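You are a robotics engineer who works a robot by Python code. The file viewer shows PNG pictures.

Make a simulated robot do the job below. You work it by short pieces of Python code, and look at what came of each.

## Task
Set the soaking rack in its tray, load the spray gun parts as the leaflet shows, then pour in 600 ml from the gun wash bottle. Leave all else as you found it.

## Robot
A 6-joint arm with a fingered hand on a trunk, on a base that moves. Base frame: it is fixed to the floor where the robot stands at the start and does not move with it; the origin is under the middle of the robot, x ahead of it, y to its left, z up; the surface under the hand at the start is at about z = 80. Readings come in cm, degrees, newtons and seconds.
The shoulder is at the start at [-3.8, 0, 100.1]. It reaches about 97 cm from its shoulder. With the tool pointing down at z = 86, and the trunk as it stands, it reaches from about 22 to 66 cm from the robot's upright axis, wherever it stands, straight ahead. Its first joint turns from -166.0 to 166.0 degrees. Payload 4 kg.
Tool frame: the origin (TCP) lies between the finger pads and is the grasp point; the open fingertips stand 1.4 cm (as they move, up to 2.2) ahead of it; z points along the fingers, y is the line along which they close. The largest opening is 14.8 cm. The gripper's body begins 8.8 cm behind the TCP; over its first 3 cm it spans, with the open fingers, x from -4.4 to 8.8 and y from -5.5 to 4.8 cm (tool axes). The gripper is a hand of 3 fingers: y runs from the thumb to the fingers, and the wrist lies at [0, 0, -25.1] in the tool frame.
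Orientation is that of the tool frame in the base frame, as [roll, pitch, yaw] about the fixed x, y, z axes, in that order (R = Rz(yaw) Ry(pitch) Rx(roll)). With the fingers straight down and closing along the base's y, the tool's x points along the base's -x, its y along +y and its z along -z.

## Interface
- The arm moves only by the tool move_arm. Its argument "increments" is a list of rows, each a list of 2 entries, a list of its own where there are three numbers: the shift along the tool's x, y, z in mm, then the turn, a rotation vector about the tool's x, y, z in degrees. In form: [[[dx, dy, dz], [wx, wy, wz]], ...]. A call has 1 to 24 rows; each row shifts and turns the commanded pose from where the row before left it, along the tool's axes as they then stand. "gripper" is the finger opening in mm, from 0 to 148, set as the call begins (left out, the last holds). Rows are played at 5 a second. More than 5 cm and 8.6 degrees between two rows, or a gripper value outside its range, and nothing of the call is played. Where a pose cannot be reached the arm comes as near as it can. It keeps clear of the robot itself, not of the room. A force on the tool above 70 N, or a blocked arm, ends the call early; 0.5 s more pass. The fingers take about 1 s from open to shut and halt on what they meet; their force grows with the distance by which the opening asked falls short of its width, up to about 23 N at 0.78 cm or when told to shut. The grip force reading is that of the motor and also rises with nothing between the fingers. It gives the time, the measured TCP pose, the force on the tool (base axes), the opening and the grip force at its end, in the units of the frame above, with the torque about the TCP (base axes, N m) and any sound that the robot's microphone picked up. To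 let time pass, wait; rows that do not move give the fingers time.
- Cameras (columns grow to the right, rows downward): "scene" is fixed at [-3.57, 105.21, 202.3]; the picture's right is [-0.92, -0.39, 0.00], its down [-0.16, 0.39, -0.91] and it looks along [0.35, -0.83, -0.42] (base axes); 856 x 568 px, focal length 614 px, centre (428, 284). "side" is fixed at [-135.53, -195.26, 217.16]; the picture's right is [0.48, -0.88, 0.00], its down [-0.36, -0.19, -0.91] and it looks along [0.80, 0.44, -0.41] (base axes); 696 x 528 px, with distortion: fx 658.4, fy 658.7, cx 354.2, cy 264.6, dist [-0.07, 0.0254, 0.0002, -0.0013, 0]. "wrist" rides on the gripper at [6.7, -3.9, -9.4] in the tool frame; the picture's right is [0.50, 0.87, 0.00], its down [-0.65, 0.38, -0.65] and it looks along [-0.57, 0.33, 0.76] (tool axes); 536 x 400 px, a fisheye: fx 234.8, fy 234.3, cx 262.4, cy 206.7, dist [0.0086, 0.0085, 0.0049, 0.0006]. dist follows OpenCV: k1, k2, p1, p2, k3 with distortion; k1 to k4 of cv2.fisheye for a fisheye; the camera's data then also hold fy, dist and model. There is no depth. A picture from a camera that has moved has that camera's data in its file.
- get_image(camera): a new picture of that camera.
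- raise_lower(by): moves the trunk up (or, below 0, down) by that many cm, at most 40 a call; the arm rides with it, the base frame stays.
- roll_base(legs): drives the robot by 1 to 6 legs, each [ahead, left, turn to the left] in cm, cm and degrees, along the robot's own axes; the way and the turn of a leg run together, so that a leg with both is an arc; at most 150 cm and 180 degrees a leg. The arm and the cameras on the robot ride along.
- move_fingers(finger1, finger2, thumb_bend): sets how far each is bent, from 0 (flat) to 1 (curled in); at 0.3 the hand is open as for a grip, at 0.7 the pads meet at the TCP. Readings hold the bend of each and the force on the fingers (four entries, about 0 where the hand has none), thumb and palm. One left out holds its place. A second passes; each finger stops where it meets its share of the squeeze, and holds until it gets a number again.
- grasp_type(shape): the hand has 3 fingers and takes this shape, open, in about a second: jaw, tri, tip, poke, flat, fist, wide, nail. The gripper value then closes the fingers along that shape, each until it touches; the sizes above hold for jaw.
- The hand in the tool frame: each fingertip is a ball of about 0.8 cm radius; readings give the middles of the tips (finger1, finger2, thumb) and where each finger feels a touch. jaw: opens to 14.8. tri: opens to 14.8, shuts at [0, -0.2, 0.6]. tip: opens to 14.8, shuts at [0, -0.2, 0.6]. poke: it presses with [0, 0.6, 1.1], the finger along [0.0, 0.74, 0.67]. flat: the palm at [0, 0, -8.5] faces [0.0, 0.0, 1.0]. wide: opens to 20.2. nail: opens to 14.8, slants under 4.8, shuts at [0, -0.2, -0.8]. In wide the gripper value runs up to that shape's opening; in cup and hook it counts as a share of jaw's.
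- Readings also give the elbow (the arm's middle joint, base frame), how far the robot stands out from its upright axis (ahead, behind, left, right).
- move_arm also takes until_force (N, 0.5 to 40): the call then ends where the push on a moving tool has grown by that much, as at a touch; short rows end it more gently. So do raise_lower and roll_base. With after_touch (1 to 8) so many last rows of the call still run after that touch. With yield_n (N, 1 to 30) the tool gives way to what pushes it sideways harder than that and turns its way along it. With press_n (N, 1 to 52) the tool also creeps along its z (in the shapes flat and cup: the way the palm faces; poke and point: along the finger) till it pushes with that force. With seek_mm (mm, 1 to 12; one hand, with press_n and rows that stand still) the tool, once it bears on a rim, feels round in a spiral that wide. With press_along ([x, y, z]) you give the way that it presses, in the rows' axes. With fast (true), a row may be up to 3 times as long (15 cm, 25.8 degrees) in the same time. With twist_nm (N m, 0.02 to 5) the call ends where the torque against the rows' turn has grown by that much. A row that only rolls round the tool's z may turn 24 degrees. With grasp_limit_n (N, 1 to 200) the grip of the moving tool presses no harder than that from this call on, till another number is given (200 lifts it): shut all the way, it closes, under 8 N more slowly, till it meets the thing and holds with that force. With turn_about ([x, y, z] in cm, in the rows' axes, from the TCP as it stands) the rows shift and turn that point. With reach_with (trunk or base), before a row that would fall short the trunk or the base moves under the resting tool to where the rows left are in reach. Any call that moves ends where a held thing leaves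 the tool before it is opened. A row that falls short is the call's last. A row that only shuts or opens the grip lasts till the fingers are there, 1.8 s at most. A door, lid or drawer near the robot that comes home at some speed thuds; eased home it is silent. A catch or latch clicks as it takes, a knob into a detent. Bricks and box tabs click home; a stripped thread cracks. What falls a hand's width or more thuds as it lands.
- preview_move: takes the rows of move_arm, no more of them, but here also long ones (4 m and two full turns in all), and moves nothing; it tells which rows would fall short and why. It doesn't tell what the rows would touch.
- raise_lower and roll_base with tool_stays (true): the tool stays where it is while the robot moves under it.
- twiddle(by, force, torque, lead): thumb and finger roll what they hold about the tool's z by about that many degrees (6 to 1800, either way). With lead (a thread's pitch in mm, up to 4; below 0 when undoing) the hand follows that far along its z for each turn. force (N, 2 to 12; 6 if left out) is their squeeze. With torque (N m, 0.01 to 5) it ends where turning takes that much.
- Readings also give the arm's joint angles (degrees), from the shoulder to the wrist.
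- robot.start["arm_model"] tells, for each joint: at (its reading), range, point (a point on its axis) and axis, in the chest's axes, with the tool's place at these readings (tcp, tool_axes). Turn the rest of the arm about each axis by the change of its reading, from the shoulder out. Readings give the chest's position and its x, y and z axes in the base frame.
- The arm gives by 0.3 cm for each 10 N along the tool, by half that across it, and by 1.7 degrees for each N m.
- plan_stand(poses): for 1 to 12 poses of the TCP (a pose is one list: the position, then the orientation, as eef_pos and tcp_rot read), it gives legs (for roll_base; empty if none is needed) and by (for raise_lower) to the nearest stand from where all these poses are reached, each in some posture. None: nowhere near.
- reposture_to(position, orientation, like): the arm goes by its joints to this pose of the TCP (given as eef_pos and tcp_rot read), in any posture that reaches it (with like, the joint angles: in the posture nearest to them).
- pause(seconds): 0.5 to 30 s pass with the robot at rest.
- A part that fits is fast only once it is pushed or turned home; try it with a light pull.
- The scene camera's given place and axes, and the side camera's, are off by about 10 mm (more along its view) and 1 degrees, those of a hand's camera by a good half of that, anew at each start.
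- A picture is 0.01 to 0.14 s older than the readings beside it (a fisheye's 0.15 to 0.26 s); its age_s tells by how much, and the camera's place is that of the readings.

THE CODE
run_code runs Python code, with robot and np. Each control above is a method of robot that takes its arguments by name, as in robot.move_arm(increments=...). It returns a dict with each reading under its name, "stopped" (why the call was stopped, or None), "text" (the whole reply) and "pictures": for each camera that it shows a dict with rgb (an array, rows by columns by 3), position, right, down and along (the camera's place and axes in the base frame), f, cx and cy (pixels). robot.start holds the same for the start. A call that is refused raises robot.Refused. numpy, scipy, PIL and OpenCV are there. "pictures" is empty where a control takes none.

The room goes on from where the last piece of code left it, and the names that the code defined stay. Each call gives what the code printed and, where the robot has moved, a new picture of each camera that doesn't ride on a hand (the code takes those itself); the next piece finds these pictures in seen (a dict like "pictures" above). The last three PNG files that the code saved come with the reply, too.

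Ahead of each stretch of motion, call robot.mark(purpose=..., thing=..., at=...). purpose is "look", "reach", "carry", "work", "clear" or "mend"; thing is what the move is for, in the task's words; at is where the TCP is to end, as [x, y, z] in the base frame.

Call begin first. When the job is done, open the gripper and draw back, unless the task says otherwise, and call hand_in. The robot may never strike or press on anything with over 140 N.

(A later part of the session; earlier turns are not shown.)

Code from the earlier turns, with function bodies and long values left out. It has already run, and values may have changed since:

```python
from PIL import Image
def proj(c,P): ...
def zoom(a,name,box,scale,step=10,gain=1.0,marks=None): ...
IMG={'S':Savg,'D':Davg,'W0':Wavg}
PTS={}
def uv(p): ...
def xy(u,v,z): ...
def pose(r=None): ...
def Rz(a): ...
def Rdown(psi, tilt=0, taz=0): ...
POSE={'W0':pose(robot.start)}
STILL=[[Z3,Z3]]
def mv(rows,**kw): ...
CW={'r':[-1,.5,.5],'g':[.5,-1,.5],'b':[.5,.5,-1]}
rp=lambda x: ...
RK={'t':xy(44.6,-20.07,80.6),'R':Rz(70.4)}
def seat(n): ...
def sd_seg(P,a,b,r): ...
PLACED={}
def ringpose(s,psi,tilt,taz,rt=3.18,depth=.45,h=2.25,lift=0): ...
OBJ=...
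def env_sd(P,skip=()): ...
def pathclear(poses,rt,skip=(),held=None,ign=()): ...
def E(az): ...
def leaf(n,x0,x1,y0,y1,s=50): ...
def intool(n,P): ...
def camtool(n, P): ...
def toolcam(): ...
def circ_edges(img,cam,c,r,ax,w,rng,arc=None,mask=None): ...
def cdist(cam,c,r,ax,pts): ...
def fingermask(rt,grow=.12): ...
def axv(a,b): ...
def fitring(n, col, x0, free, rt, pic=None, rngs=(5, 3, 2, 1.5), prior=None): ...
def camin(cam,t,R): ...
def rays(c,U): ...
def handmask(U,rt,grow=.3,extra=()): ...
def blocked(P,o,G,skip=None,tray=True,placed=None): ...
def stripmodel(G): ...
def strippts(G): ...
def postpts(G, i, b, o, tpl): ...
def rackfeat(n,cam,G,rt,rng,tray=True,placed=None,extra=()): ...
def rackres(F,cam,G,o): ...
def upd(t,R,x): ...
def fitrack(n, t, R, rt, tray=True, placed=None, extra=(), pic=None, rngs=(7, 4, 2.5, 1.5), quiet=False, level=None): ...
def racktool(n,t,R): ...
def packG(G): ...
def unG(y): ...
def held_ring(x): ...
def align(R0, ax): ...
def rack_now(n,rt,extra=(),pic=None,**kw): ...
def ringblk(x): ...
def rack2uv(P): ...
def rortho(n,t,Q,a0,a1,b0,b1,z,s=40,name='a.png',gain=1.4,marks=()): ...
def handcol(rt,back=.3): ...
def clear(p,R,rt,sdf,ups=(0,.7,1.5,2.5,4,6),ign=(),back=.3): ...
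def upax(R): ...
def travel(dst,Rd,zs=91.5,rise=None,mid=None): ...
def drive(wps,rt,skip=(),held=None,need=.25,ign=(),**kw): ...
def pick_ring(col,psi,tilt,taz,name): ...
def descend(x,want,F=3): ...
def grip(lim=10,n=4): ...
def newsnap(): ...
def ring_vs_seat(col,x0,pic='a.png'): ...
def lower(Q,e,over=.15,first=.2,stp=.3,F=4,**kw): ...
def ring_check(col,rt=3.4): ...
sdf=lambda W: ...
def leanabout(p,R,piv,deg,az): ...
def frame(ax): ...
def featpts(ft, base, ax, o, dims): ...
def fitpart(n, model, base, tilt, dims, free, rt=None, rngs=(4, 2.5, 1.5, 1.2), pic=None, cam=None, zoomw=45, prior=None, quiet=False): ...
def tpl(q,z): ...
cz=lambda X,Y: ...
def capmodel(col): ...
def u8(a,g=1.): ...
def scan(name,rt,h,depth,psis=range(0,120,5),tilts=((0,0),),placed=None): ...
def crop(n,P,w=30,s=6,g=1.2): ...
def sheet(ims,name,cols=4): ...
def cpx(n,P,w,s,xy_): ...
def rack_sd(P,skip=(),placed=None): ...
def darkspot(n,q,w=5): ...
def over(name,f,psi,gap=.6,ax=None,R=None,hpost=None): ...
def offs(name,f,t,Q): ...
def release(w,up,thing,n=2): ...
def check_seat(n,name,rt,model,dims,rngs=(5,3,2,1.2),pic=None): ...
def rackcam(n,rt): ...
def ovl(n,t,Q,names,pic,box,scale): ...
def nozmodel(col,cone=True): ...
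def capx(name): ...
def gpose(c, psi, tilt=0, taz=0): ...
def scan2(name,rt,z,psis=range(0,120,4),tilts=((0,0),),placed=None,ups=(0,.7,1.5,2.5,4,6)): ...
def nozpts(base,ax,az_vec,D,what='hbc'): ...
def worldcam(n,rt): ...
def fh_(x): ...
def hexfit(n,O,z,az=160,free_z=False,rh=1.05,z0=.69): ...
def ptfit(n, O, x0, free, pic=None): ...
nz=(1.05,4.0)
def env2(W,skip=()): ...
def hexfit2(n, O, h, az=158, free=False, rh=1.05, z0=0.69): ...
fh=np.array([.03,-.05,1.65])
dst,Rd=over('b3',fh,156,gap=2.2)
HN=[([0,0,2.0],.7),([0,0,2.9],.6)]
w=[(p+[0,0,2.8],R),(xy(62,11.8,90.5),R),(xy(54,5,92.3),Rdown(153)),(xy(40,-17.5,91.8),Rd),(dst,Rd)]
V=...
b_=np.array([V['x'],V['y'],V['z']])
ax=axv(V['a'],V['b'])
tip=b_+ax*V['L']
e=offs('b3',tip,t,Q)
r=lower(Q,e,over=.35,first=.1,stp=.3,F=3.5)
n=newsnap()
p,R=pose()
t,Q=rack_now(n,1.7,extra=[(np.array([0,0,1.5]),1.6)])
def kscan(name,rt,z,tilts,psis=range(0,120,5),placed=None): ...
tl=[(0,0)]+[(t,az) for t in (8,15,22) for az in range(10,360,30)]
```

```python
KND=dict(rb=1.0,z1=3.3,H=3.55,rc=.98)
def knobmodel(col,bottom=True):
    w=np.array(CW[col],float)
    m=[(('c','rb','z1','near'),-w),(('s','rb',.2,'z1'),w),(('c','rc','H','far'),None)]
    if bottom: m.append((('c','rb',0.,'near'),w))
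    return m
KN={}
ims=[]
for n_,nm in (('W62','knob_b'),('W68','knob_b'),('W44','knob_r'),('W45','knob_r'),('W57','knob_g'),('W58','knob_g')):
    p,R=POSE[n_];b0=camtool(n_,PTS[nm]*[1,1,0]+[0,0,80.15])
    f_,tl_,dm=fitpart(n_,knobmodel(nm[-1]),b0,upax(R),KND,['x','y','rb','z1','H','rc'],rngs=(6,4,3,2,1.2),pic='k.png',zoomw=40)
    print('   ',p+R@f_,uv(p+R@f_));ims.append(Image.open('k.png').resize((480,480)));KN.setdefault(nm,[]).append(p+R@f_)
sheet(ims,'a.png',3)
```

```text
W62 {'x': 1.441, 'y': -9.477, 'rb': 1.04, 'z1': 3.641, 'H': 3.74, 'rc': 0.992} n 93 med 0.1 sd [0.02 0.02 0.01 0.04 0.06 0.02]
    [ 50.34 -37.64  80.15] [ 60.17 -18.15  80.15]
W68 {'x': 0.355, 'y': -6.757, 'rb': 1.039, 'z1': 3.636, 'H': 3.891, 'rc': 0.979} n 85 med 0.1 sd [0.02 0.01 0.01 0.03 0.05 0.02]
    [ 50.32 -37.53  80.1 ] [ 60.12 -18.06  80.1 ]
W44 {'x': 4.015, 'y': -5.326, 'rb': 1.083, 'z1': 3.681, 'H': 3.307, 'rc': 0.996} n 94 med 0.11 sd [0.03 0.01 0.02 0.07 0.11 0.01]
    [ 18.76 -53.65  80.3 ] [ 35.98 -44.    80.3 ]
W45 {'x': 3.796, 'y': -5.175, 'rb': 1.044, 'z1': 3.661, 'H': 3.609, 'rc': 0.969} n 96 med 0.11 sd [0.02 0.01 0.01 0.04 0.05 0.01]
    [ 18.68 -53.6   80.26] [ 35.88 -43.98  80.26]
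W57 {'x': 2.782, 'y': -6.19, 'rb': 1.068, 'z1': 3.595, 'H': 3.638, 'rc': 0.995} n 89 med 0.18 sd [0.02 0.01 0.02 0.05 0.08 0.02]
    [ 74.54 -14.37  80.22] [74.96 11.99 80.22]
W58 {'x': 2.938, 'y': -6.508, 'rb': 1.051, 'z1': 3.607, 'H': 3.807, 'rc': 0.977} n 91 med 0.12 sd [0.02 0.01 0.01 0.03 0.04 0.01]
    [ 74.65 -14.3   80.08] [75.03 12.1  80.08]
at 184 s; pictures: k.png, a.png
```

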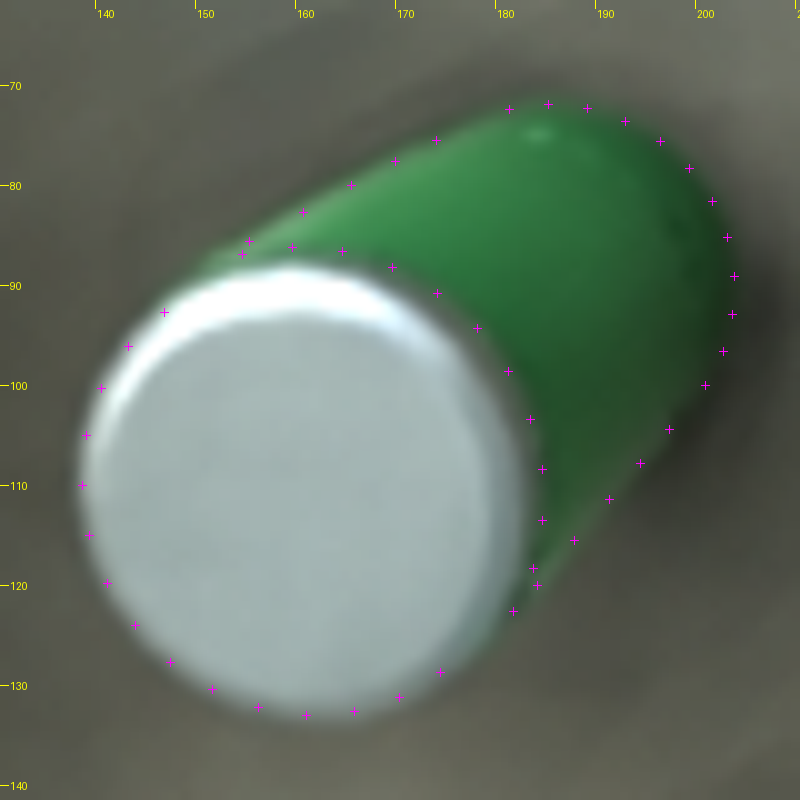

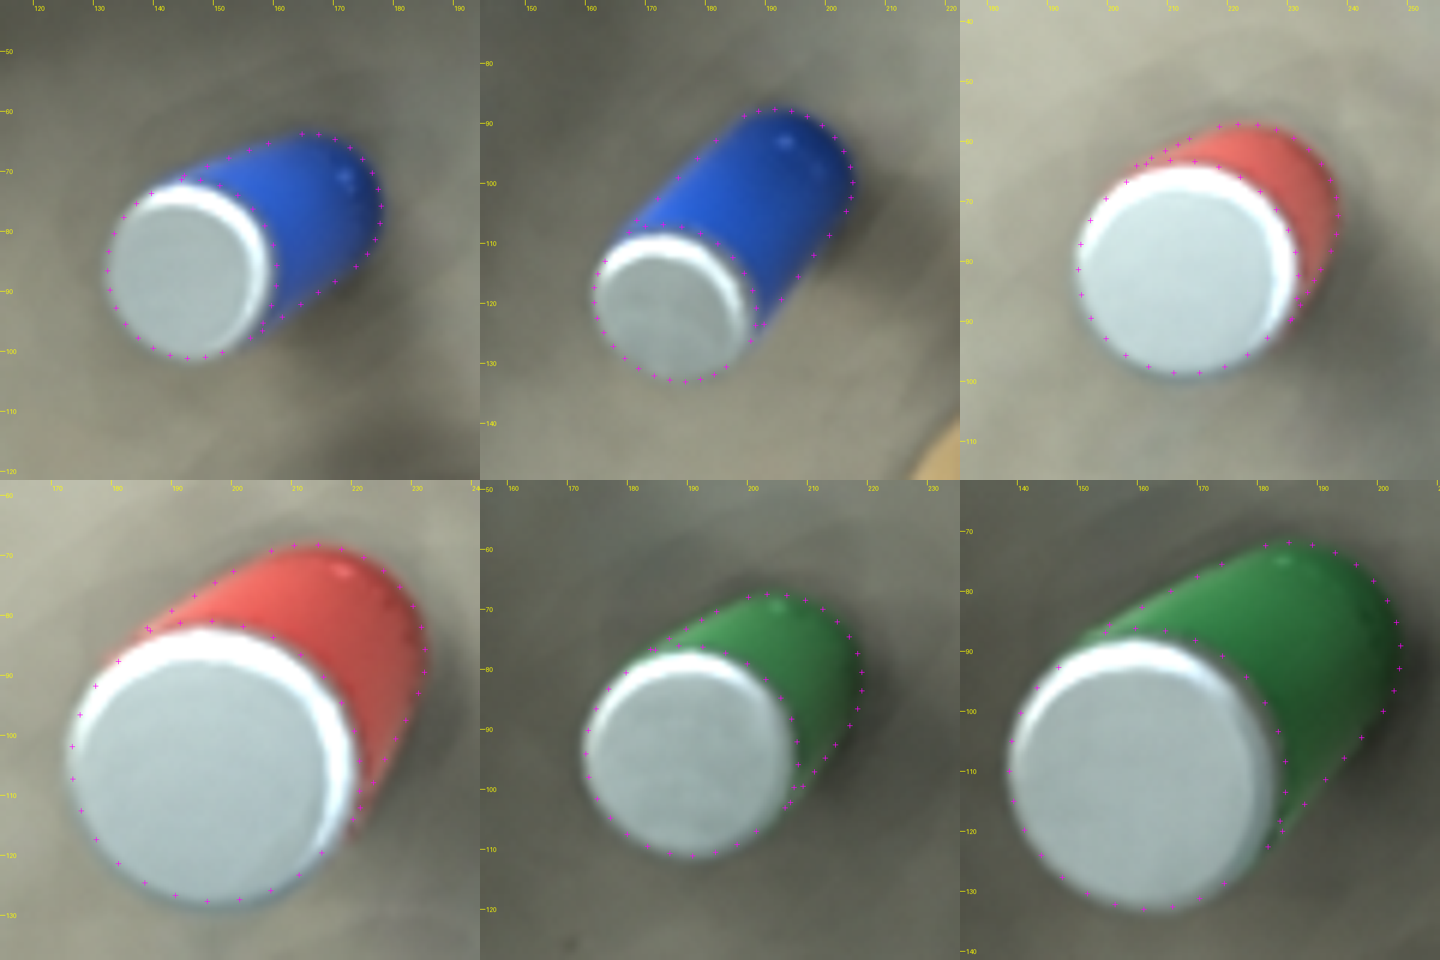

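```python
KND=dict(rb=1.048,z1=3.63,H=3.83,rc=.975)
KP={k_:np.r_[np.mean(v,0)[:2],80.12] for k_,v in KN.items()}
for k_ in KP: OBJ[k_]=(KP[k_][:2],1.05,84.0)
Rg=Rdown(100,2.5,160);gp=KP['knob_b']-Rg@[0,0,4.12];print(gp,clear(gp,Rg,2.6,lambda W:env_sd(W,('knob_b',)),ign=('table',)))
r=release(22,4.0,'blue fluid nozzle')
n1=newsnap();p,R=pose()
hov=gp+[0,0,3.0]
w=[(p+[1.5,-.3,1.8],Rdown(150)),(hov+[-2.5,.8,2.3],Rdown(104,2,160)),(hov,Rg)]
robot.mark(purpose='reach',thing='blue fluid knob',at=gp.round(1).tolist())
r=drive(w,2.6,extra=3,gripper=31,need=.5,blend=3)
n=newsnap();p,R=pose();print(n)
Image.fromarray(u8(IMG[n1])).resize((1072,800),Image.BICUBIC).save('b.png')
b0=camtool(n,KP['knob_b']);f,tl_,dm=fitpart(n,knobmodel('b'),b0,upax(R),KND,'xyz',rt=2.6,rngs=(7,5,3,2,1.2),pic='a.png',zoomw=50)
print(b0,f,p+R@f)
```

```text
[ 50.16 -37.52  84.24] (1.13, 'wfar', 'tback')
t 185.7 pos [ 29.56 -32.31  88.36] uv [ 38.83 -20.25] psi 156.0 zax [0.004, 0.001, -1.0] F [0.3, -0.4, 0.3] T [-0.01, 0.01, -0.03] w 2.28 gf 0.1 ff [0.0, 0.0, 0.0, 0.0, 0.0, 0.0] q [52.2, -6.7, 0.0, 139.5, 13.9, 40.9, -98.3] STOP: None
   > joints allow a turn about the tool's z of: [270.0, -70.0]
   > stops so far: 1
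clearance (1.63, 'b4', 'ttip', 0) rows 9
t 188.3 pos [ 50.33 -37.44  87.23] uv [ 60.1  -17.97] psi 100.1 zax [0.041, -0.02, -0.999] F [0.3, 0.8, -0.2] T [-0.01, 0.02, 0.0] w 3.22 gf 0.1 ff [0.1, 0.0, 0.0, 0.1, 0.0, 0.1] q [35.7, 15.5, 0.0, 107.2, 9.9, 45.9, -22.1] STOP: None
   > mean force: [0.47, 0.01, -0.09]
   > joints allow a turn about the tool's z of: [190.0, -150.0]
   > stops so far: 1
W81
W81 {'x': -0.182, 'y': -0.291, 'z': 7.14} n 93 med 0.11 sd [0.03 0.02 0.06]
[ 0.01 -0.01  6.95] [-0.18 -0.29  7.14] [ 50.29 -37.66  80.09]
at 188 s; pictures: scene, side, b.png, a.png
```

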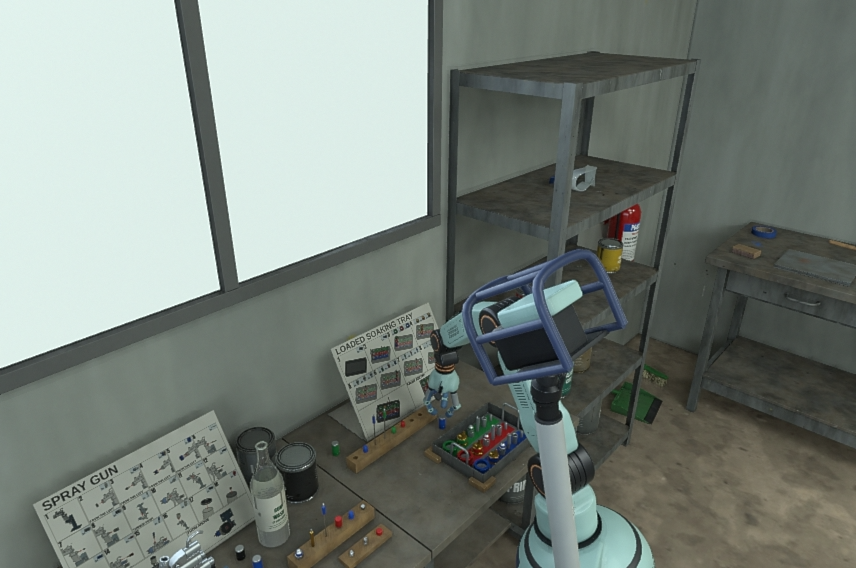

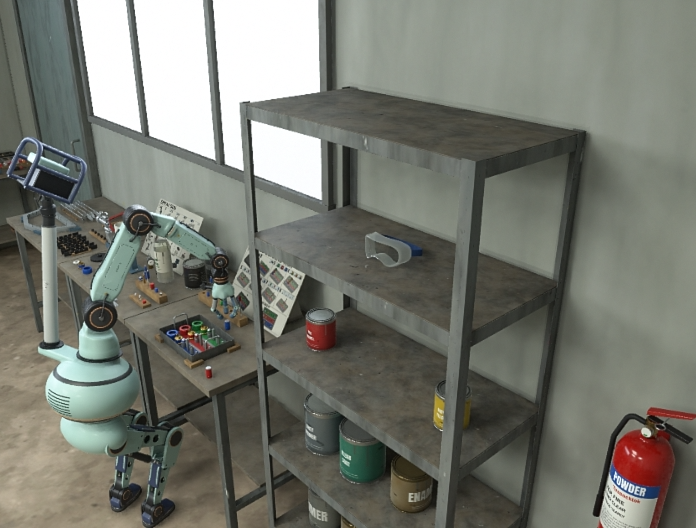

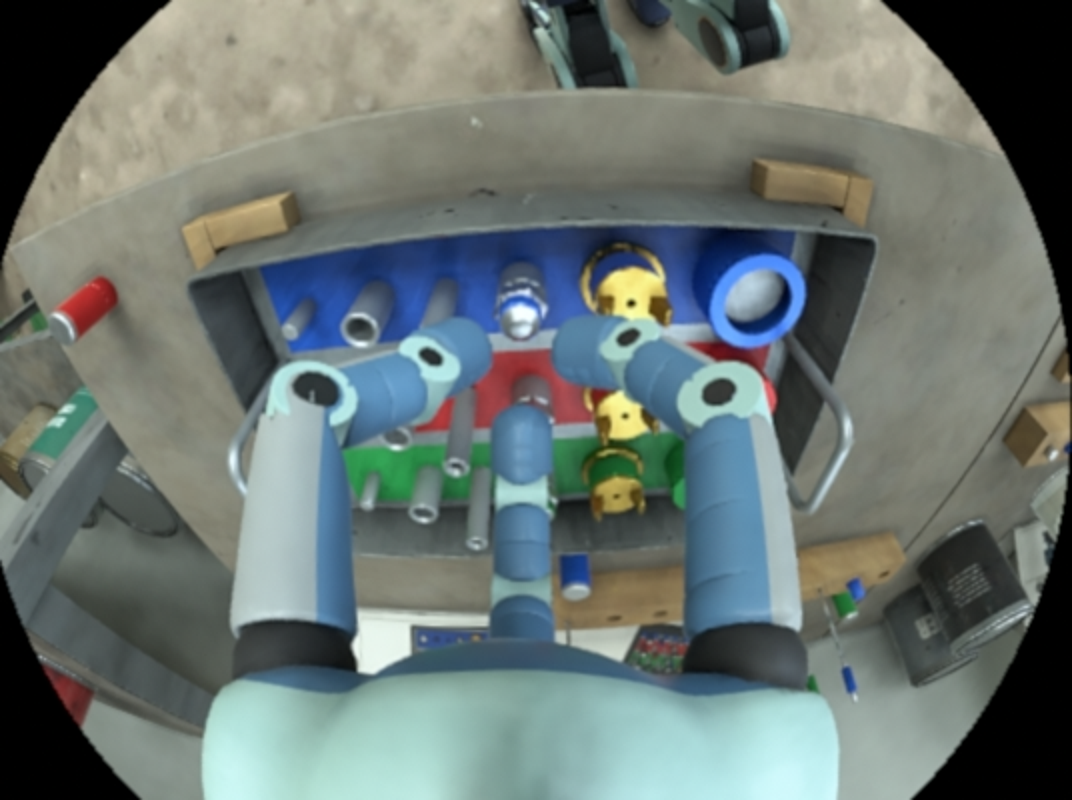

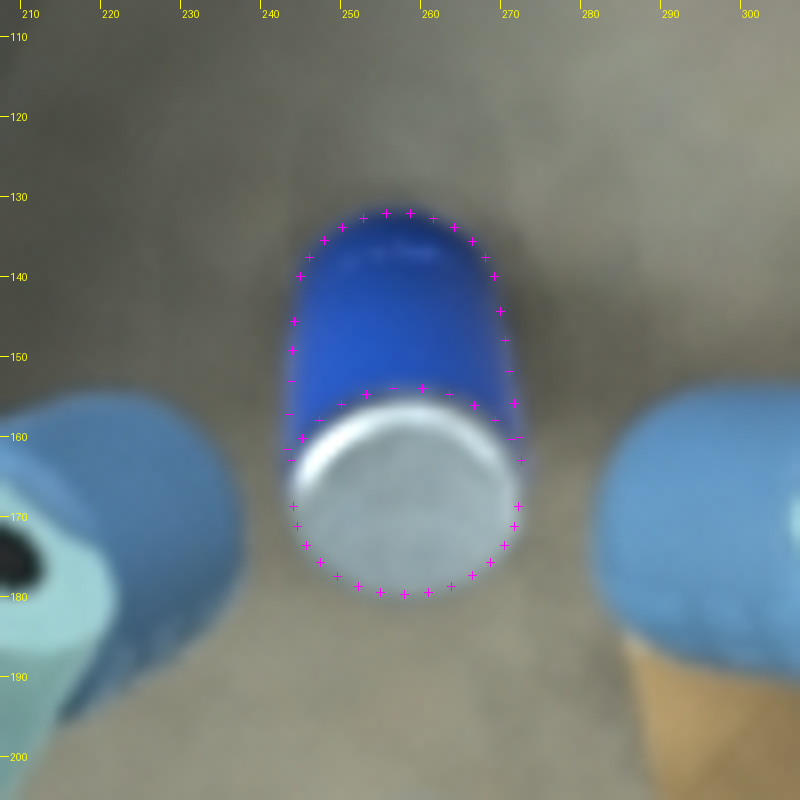

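```python
def knobwant(R,h=3.25): return np.array([0,0,.8])-R.T@[0,0,1.]*h
r=descend(f,knobwant(R))
r=grip(10)
n=newsnap();p,R=pose()
f,tl_,dm=fitpart(n,knobmodel('b'),knobwant(R),upax(R),KND,'xyab',rt=1.85,rngs=(5,3,2,1.2),pic='a.png',zoomw=50)
print(upax(R),p+R@f)
```

```text
t 190.1 pos [ 50.13 -37.68  84.07] uv [ 59.99 -18.26] psi 100.1 zax [0.041, -0.02, -0.999] F [0.0, 0.8, -0.4] T [-0.01, 0.03, -0.02] w 3.22 gf 0.1 ff [0.1, 0.0, 0.0, 0.0, 0.0, 0.0] q [35.6, 18.3, 0.0, 108.7, 10.6, 41.7, -23.0] STOP: None
   > joints allow a turn about the tool's z of: [190.0, -150.0]
   > stops so far: 1
t 191.8 pos [ 50.12 -37.69  84.08] uv [ 59.99 -18.27] psi 100.1 zax [0.043, -0.019, -0.999] F [-0.7, 0.5, 0.0] T [-0.02, 0.0, 0.03] w 1.97 gf 10.9 ff [7.8, 8.3, 0.0, 0.0, 7.5, 0.1] q [35.6, 18.3, 0.0, 108.7, 10.6, 41.7, -23.1] STOP: None
   > mean force: [0.05, 0.03, 0.15]
   > touch: [[0.88, 0.6, 0.45], [-0.83, 0.61, 0.53], [-0.18, -0.97, 0.51]]
   > joints allow a turn about the tool's z of: [190.0, -150.0]
   > stops so far: 1
[[1.44, 0.69, 0.54], [-1.4, 0.69, 0.57], [-0.04, -1.51, 0.54]]
W82 {'x': -0.104, 'y': -0.034, 'a': -0.566, 'b': 1.45} n 45 med 0.09 sd [0.01 0.01 0.26 0.31]
[-0.2  2.7] [ 50.23 -37.85  80.04]
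at 192 s; pictures: scene, side, a.png
```

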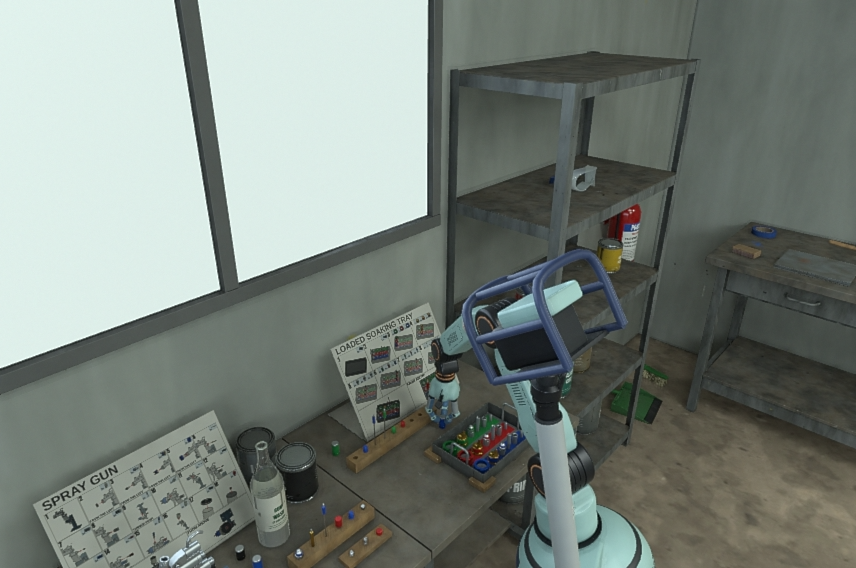

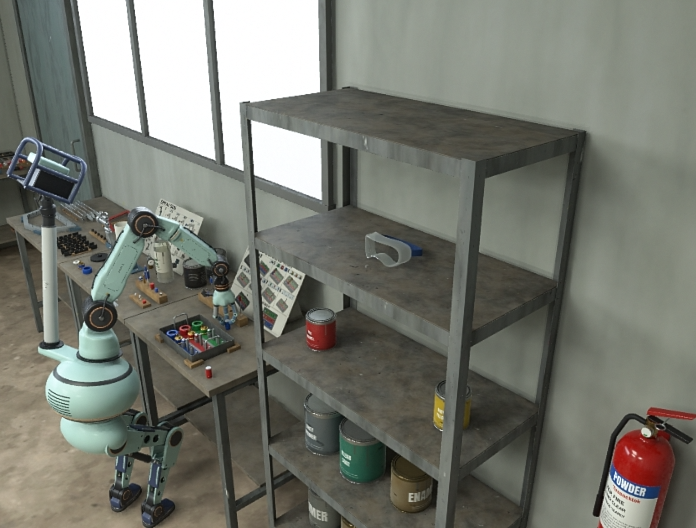

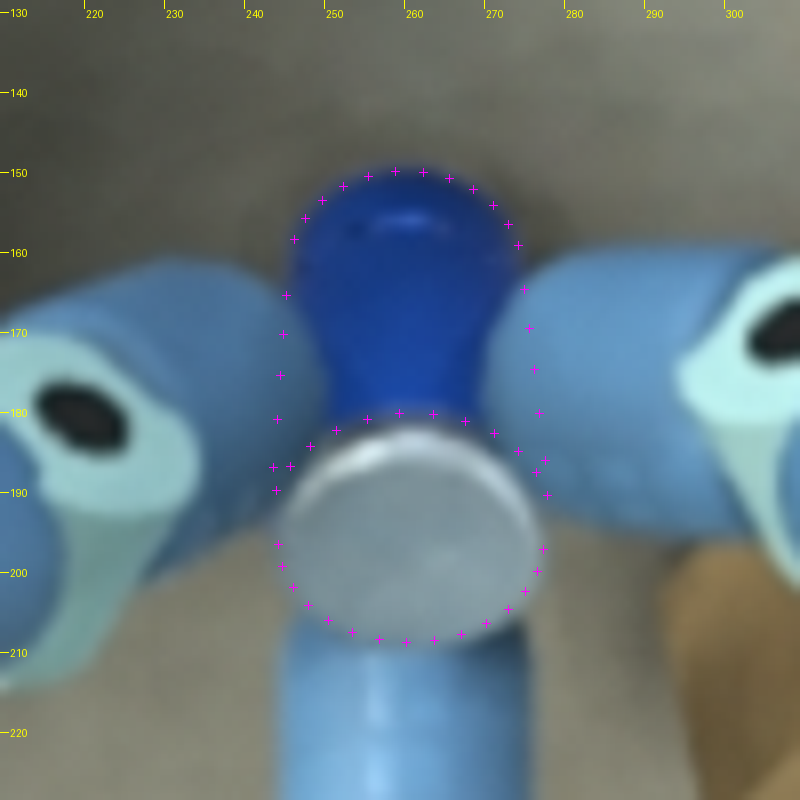

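```python
fh=f.copy();axh=axv(*(tl_*.7));del OBJ['knob_b']
dst,Rd=over('b6',fh,160,gap=.5,ax=axh);p,R=pose()
HK=[([0,0,3.2],1.1),([0,0,2.0],1.1),([.7,0,3.7],.4),([-.7,0,3.7],.4),([0,.7,3.7],.4),([0,-.7,3.7],.4)]
robot.mark(purpose='carry',thing='blue fluid knob',at=(dst-[0,0,2.8]).round(1).tolist())
w=[(p+[0,0,2.5],R),(xy(56.5,-19.5,91.3),Rdown(108,2,160)),(xy(40.2,-28.6,91.3),Rz(-4)@Rd),(dst,Rd)]
r=drive(w,1.85,skip=('b6',),held=HK,extra=3,blend=2.5,ign=('table',),need=.25)
n=newsnap();p,R=pose()
f,tl_,dm=fitpart(n,knobmodel('b'),fh,tl_,KND,'xyab',rt=1.85,rngs=(3,2,1.2),pic='a.png',zoomw=50)
t,Q=rack_now(n,1.85,extra=[(np.array([0,0,z_]),1.4) for z_ in (.5,2,3.5)],pic='b.png')
print(offs('b6',f,t,Q),np.degrees(Q.T@axv(*tl_))[:2])
```

```text
clearance (1.23, 'h-1', '20', 10) rows 11
t 194.7 pos [ 26.03 -41.47  87.78] uv [ 38.64 -30.07] psi 160.1 zax [0.017, 0.007, -1.0] F [-0.8, -0.2, -0.4] T [0.0, 0.01, -0.01] w 1.91 gf 10.7 ff [7.3, 8.2, 0.1, 0.1, 6.9, 0.1] q [66.9, 3.8, 0.0, 130.7, 17.1, 42.3, -119.7] STOP: None
   > mean force: [0.04, -0.15, -0.19]
   > touch: [[0.87, 0.6, 0.42], [-0.85, 0.63, 0.48], [-0.14, -1.02, 0.52]]
   > joints allow a turn about the tool's z of: [290.0, -50.0]
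   > stops so far: 1
W83 {'x': -0.131, 'y': -0.086, 'a': -0.638, 'b': 2.992} n 37 med 0.1 sd [0.01 0.03 0.29 0.45]
W83 rack fit: n 80 posts 35 med 0.1 sd [0.05 0.04 0.07 0.38 0.33 0.2 ]
rack at [ 34.94 -34.21  80.91] [ 44.53 -20.2 ] yaw 70.28 slope a 0.15 b -0.01
[0.04 0.01 2.85] [ 1.7  -1.31]
at 195 s; pictures: scene, side, a.png, b.png
```

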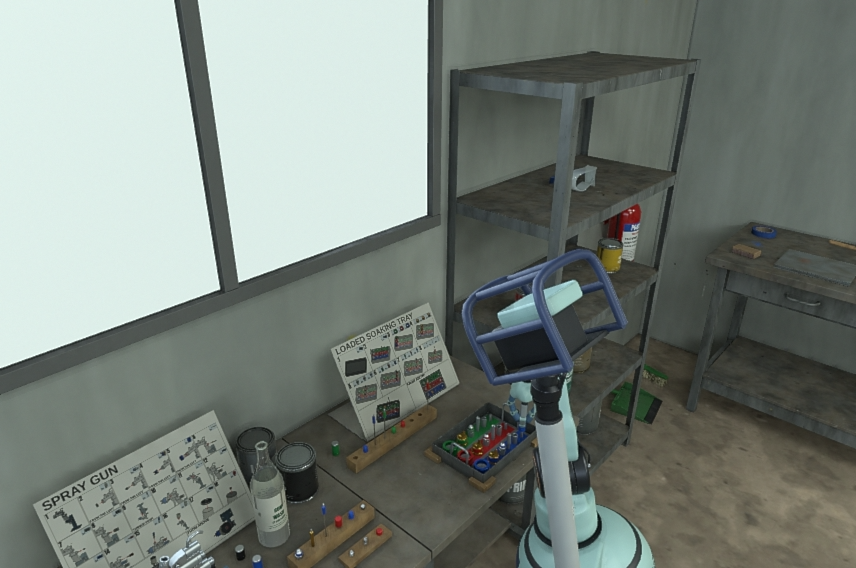

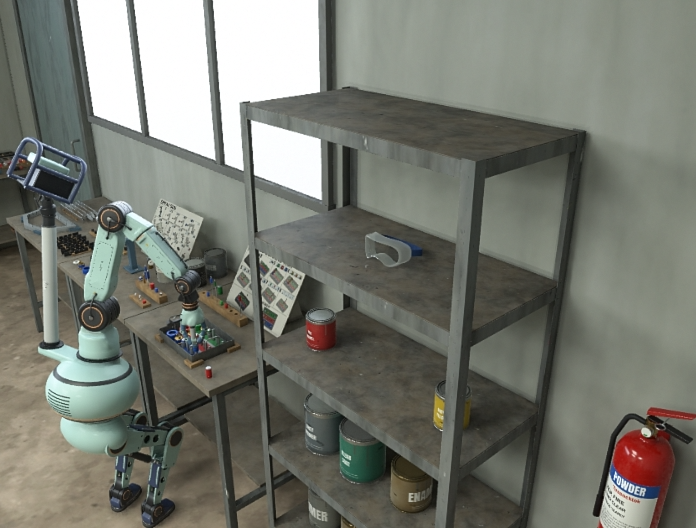

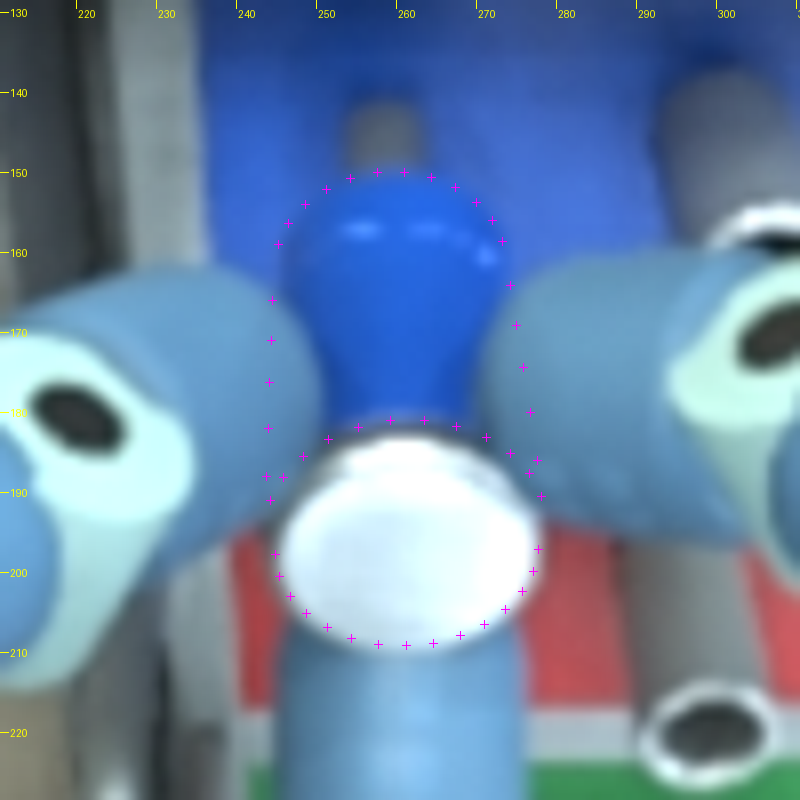

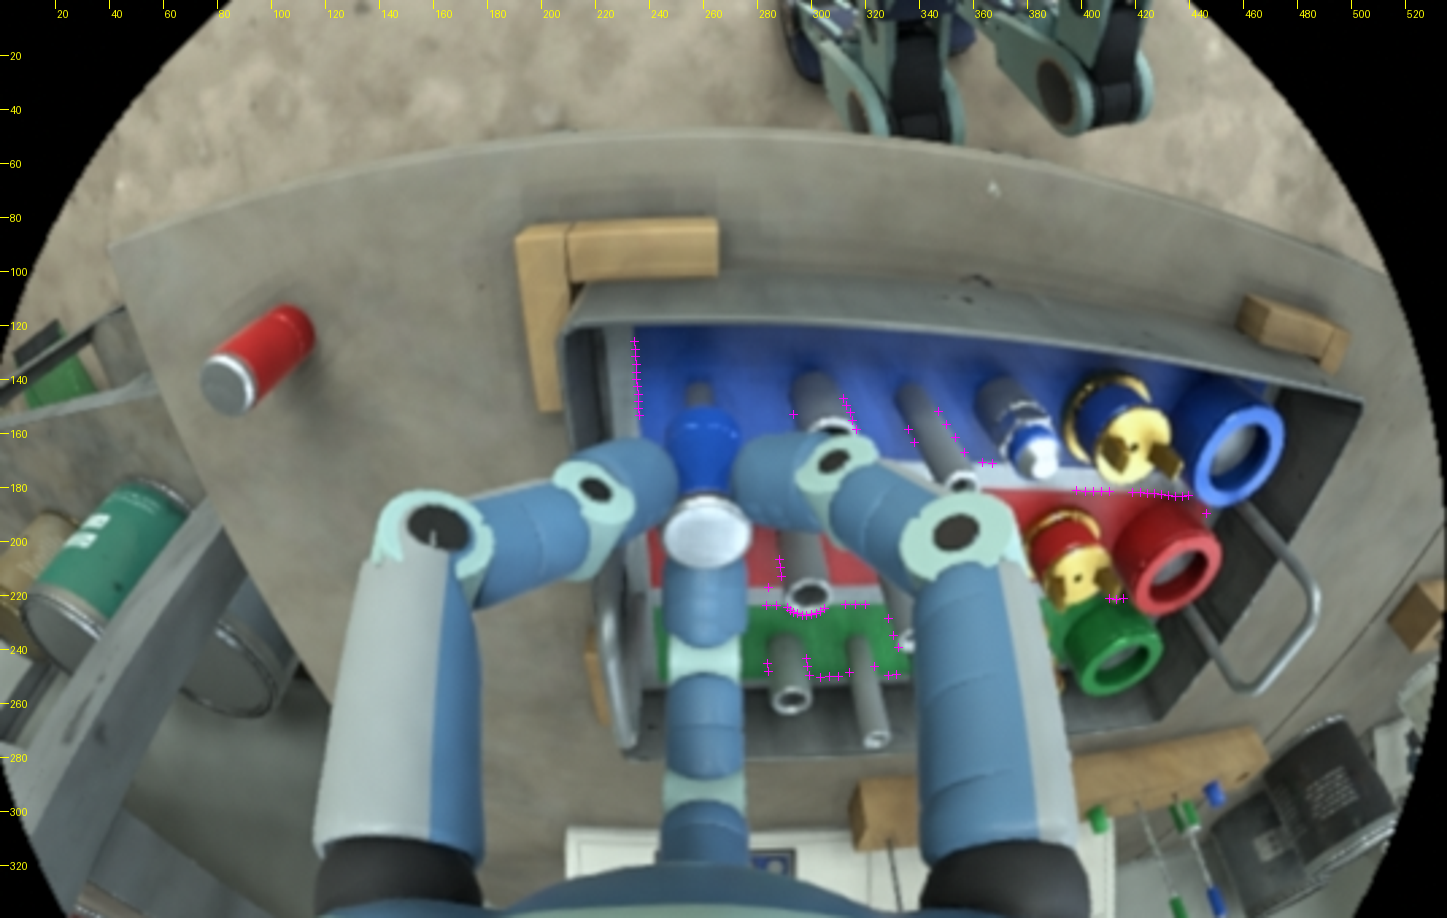

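```python
e=offs('b6',f,t,Q);e[0]=.02
r=lower(Q,e,over=.2,first=.2,stp=.35,F=3.5)
n=newsnap();p,R=pose()
f,tl_,dm=fitpart(n,knobmodel('b'),f,tl_,KND,'xyab',rt=1.85,rngs=(3,2,1.2),pic='a.png',zoomw=50)
t,Q=rack_now(n,1.85,extra=[(np.array([0,0,z_]),1.4) for z_ in (.5,2,3.5)],pic='b.png')
print(offs('b6',f,t,Q),np.degrees(Q.T@axv(*tl_))[:2])
```

```text
t 197.6 pos [ 26.3  -41.53  84.94] uv [ 38.92 -30.03] psi 160.1 zax [0.017, 0.007, -1.0] F [-1.4, 1.1, 0.6] T [0.03, 0.04, 0.0] w 1.88 gf 10.0 ff [8.3, 8.6, 0.1, 0.1, 7.5, 0.0] q [66.0, 7.3, 0.0, 132.1, 18.9, 37.4, -121.0] STOP: stopped in row 11: the force on the tool changed by as much as was asked; the commanded pose now lies on the row's line, as far along as the tool got
   > touch: [[0.84, 0.66, 0.52], [-1.0, 0.56, 0.46], [-0.19, -0.95, 0.5]]
   > joints allow a turn about the tool's z of: [290.0, -50.0]
   > stops so far: 1
   > stopped in row 11: the force on the tool changed by as much as was asked; the commanded pose now lies on the row's line, as far along as the tool got
went down 2.84 of 2.85
W84 {'x': -0.127, 'y': -0.049, 'a': -1.374, 'b': 2.54} n 41 med 0.11 sd [0.01 0.02 0.3  0.41]
W84 rack fit: n 72 posts 25 med 0.09 sd [0.06 0.04 0.07 0.38 0.3  0.26]
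rack at [ 35.11 -34.18  80.88] [ 44.68 -20.11] yaw 70.17 slope a 0.17 b -0.11
[ 0.   -0.15  0.06] [ 0.96 -1.81]
at 198 s; pictures: scene, side, a.png, b.png
```

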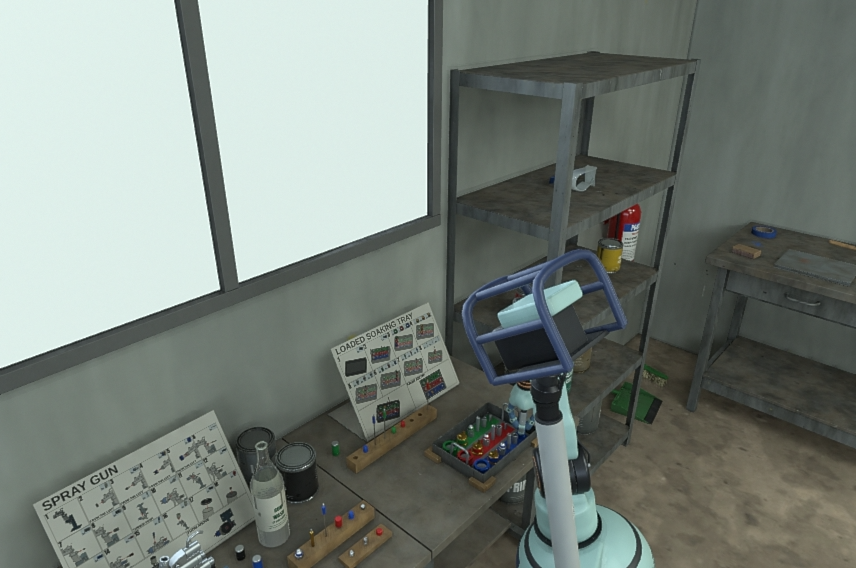

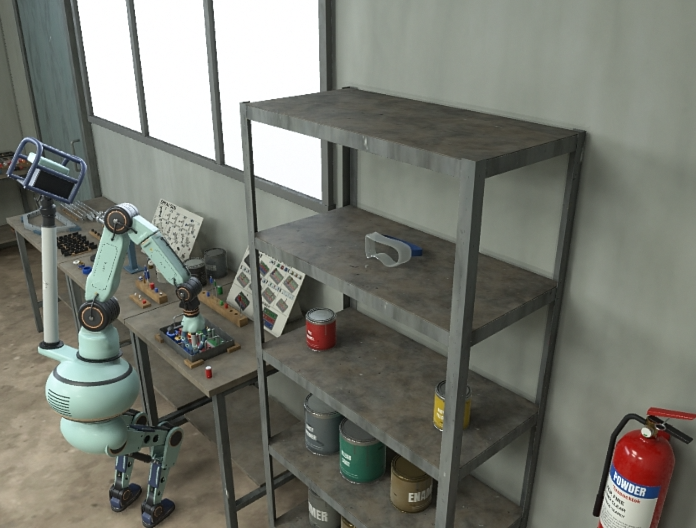

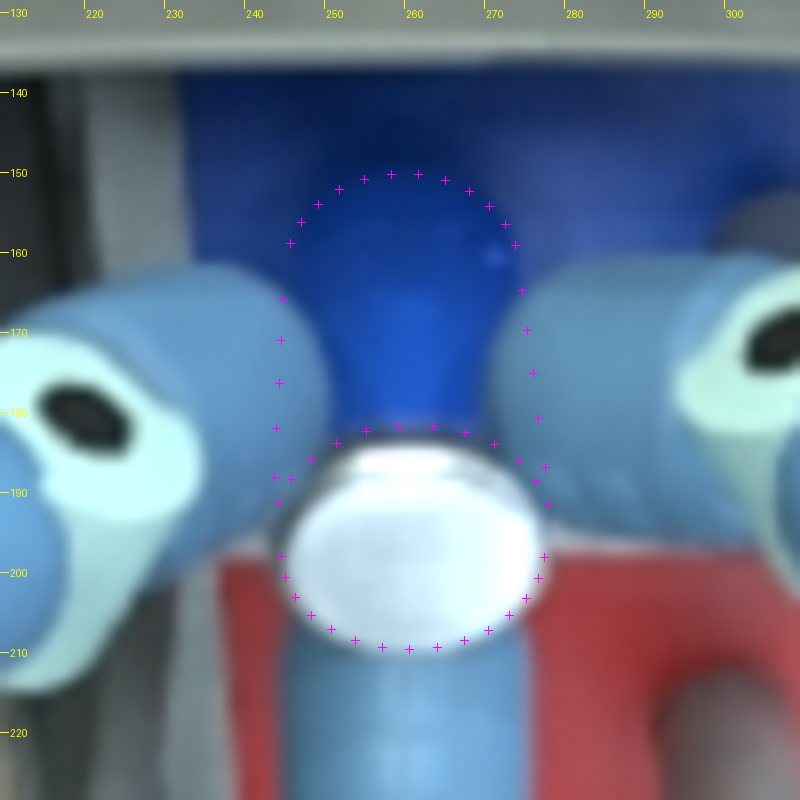

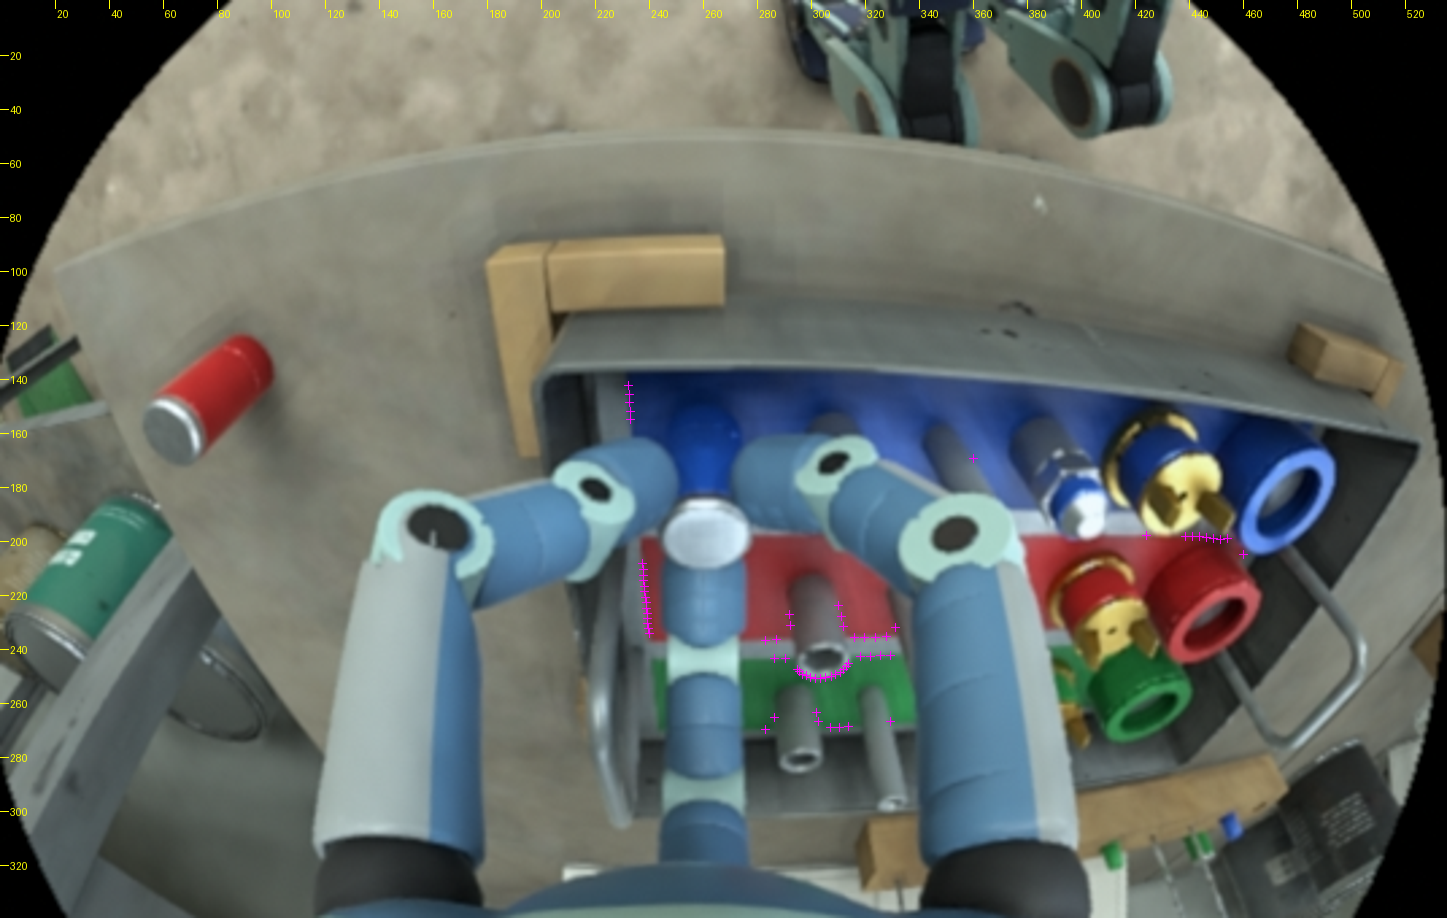

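```python
PLACED['b6']=(1.05,3.85)
def hpoly(s,a=12.38,b=2.9,h=7.,rc=1.0,n=5):
    P=[(-b,0)]+[(-b+rc-rc*np.cos(x),h-rc+rc*np.sin(x)) for x in np.linspace(0,np.pi/2,n)]
    P=P+[(-x,z) for x,z in P[::-1]];return np.array([[s*a,x,z] for x,z in P])
def dense(P,d=.25): return np.concatenate([np.linspace(P[i],P[i+1],max(2,int(np.linalg.norm(P[i+1]-P[i])/d)+1)) for i in range(len(P)-1)])
ims=[]
for n_,rt_,box in (('W74',2.,(30,50,150,180)),('W65',1.75,(55,120,175,250)),('W51',2.2,(0,115,120,245))):
    zoom(IMG[n_],'k.png',box,4,step=20,marks=proj(rackcam(n_,rt_),dense(hpoly(-1),.5)));ims.append(Image.open('k.png').copy())
sheet(ims,'a.png',3)
```

```text
W74 rack fit: n 355 posts 101 med 0.09 sd [0.01 0.01 0.03 0.15 0.17 0.05]
rack at [ 35.   -34.21  81.14] [ 44.59 -20.17] yaw 70.42 slope a -0.05 b 0.15
at 198 s; pictures: k.png, a.png
```

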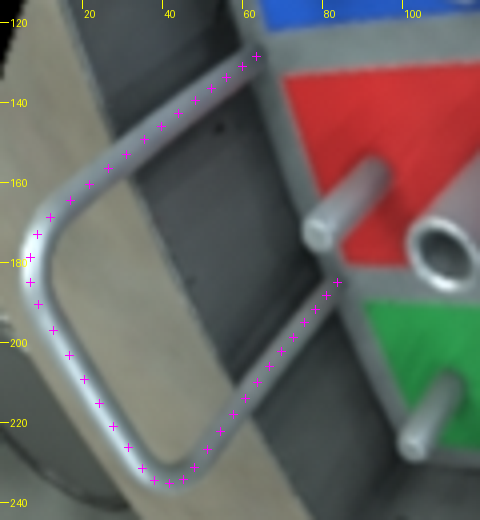

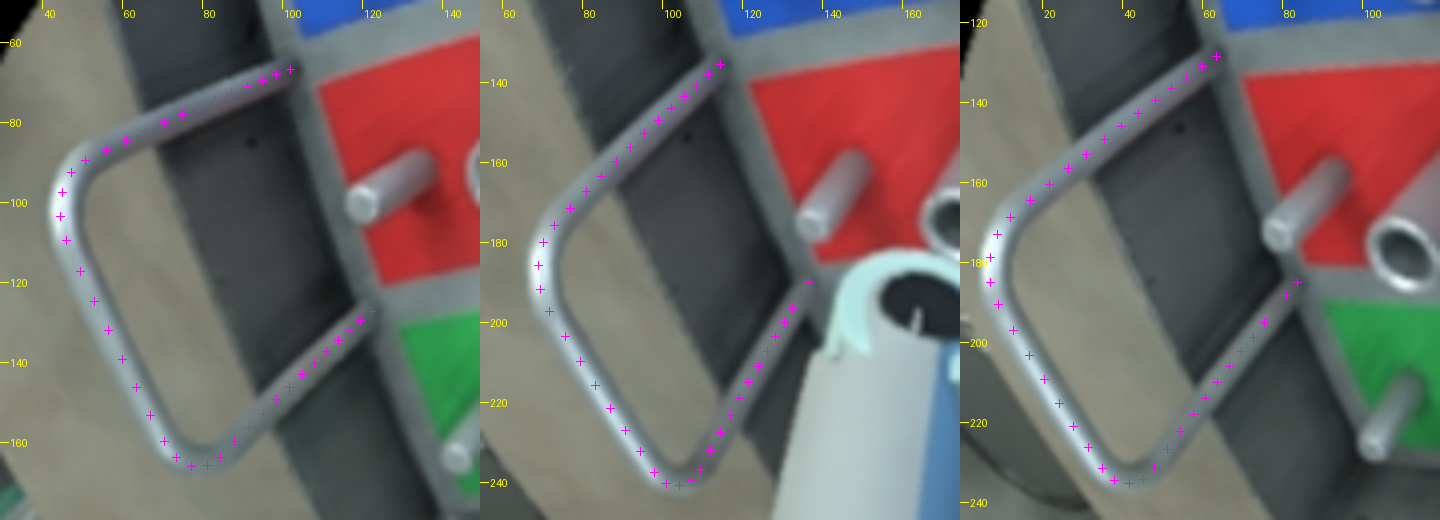

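```python
def r6sd(W,rounded=True):
    D=rack_sd(W,('r6',))
    if rounded:
        A=RK['t']+hpoly(-1)@RK['R'].T;D['h-1']=np.min([sd_seg(W,A[i],A[i+1],.26) for i in range(len(A)-1)],0)
    return D
def sep(p,R,rt,sdf,keys,ups=(0,.5,1,1.5,2,3,4)):
    return [clear(p,R,rt,lambda W:{k_:sdf(W)[k_]},ups=ups)[::2] for k_ in keys]
for th in (0,8,12,16):
  for phi in (0,4):
    for g in (0.6,1.0,1.4):
        rt=2.05;hm=3.3-.5*1.8*np.sin(np.radians(abs(th-phi)))+.2
        c=seat('r6')+[0,0,g]+hm*(np.cos(np.radians(phi))*np.array([0,0,1])+np.sin(np.radians(phi))*E(70))
        p,R=gpose(c,130,th,70.2)
        print(th,phi,g,sep(p,R,rt,r6sd,('h-1','r5')),sep(p,R,rt,lambda W:r6sd(W,False),('h-1',)))
```

```text
0 0 0.6 [(-0.59, '21'), (-0.03, '1back')] [(-0.61, '21')]
0 0 1.0 [(-0.59, '21'), (0.36, '1back')] [(-0.61, '21')]
0 0 1.4 [(-0.54, '21'), (0.76, '1back')] [(-0.59, '21')]
0 4 0.6 [(-0.35, '21'), (-0.12, '1back')] [(-0.42, '21')]
0 4 1.0 [(-0.36, '21'), (0.28, '1back')] [(-0.38, '21')]
0 4 1.4 [(-0.32, '21'), (0.68, '1tip')] [(-0.35, '21')]
8 0 0.6 [(-0.3, '21'), (-0.44, '1back')] [(-0.3, '21')]
8 0 1.0 [(-0.3, '21'), (-0.09, '1back')] [(-0.3, '21')]
8 0 1.4 [(-0.25, '21'), (0.3, '1back')] [(-0.3, '21')]
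8 4 0.6 [(-0.06, '21'), (-0.47, '1back')] [(-0.06, '21')]
8 4 1.0 [(-0.06, '21'), (-0.07, '1back')] [(-0.06, '21')]
8 4 1.4 [(-0.01, '21'), (0.33, '1back')] [(-0.06, '21')]
12 0 0.6 [(-0.15, '21'), (-0.51, '1back')] [(-0.15, '21')]
12 0 1.0 [(-0.14, '21'), (-0.27, '1back')] [(-0.15, '21')]
12 0 1.4 [(-0.09, '21'), (0.09, '1back')] [(-0.15, '21')]
12 4 0.6 [(0.09, '21'), (-0.69, '1back')] [(0.09, '21')]
12 4 1.0 [(0.1, '21'), (-0.3, '1back')] [(0.09, '21')]
12 4 1.4 [(0.15, '21'), (0.1, '1back')] [(0.09, '21')]
16 0 0.6 [(0.01, '21'), (-0.59, '1back')] [(0.01, '21')]
16 0 1.0 [(0.02, '21'), (-0.39, '1back')] [(0.01, '21')]
16 0 1.4 [(0.03, '2back'), (-0.09, '1back')] [(0.01, '21')]
16 4 0.6 [(0.24, '21'), (-0.68, '1back')] [(0.25, '21')]
16 4 1.0 [(0.25, '21'), (-0.51, '1back')] [(0.25, '21')]
16 4 1.4 [(0.26, '2back'), (-0.12, '1back')] [(0.25, '21')]
at 198 s; pictures: none, as the robot has not moved
```

```python
r=release(25.5,4.0,'blue fluid knob')
n1=newsnap();p,R=pose()
Rg=Rdown(145,8.5,85);gp=KP['knob_r']+[0,0,3.17]-Rg@[0,0,.8];hov=gp+[0,0,3.1]
w=[(p+[-1.2,-1.6,.9],Rdown(158,1,85)),(hov+[.8,1.3,1.8],Rdown(147,7.5,85)),(hov,Rg)]
robot.mark(purpose='reach',thing='red fluid knob',at=gp.round(1).tolist())
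r=drive(w,2.6,extra=3,gripper=31,need=.3,blend=2)
n=newsnap();p,R=pose();print(n)
Image.fromarray(u8(IMG[n1])).resize((1072,800),Image.BICUBIC).save('b.png')
b0=camtool(n,KP['knob_r']);f,tl_,dm=fitpart(n,knobmodel('r'),b0,upax(R),KND,'xyz',rt=2.6,rngs=(7,5,3,2,1.2),pic='a.png',zoomw=50)
print(b0,f,p+R@f)
```

```text
t 199.5 pos [ 26.01 -41.47  88.99] uv [ 38.62 -30.07] psi 160.1 zax [0.017, 0.005, -1.0] F [0.4, -0.5, 0.3] T [0.0, 0.01, -0.02] w 2.58 gf 0.1 ff [0.1, 0.0, 0.0, 0.0, 0.0, 0.0] q [67.2, 2.4, 0.0, 129.8, 16.4, 44.5, -118.9] STOP: None
   > joints allow a turn about the tool's z of: [290.0, -50.0]
   > stops so far: 1
clearance (0.28, 'h-1', '2back', 0) rows 5
Traceback (most recent call last):
  File "code132", line 7, in <module>
    r=drive(w,2.6,extra=3,gripper=31,need=.3,blend=2)
  File "code56", line 14, in drive
    if c[0]<need: raise RuntimeError('too tight')
                  ^^^^^^^^^^^^^^^^^^^^^^^^^^^^^^^
RuntimeError: too tight
at 200 s; pictures: scene, side
```

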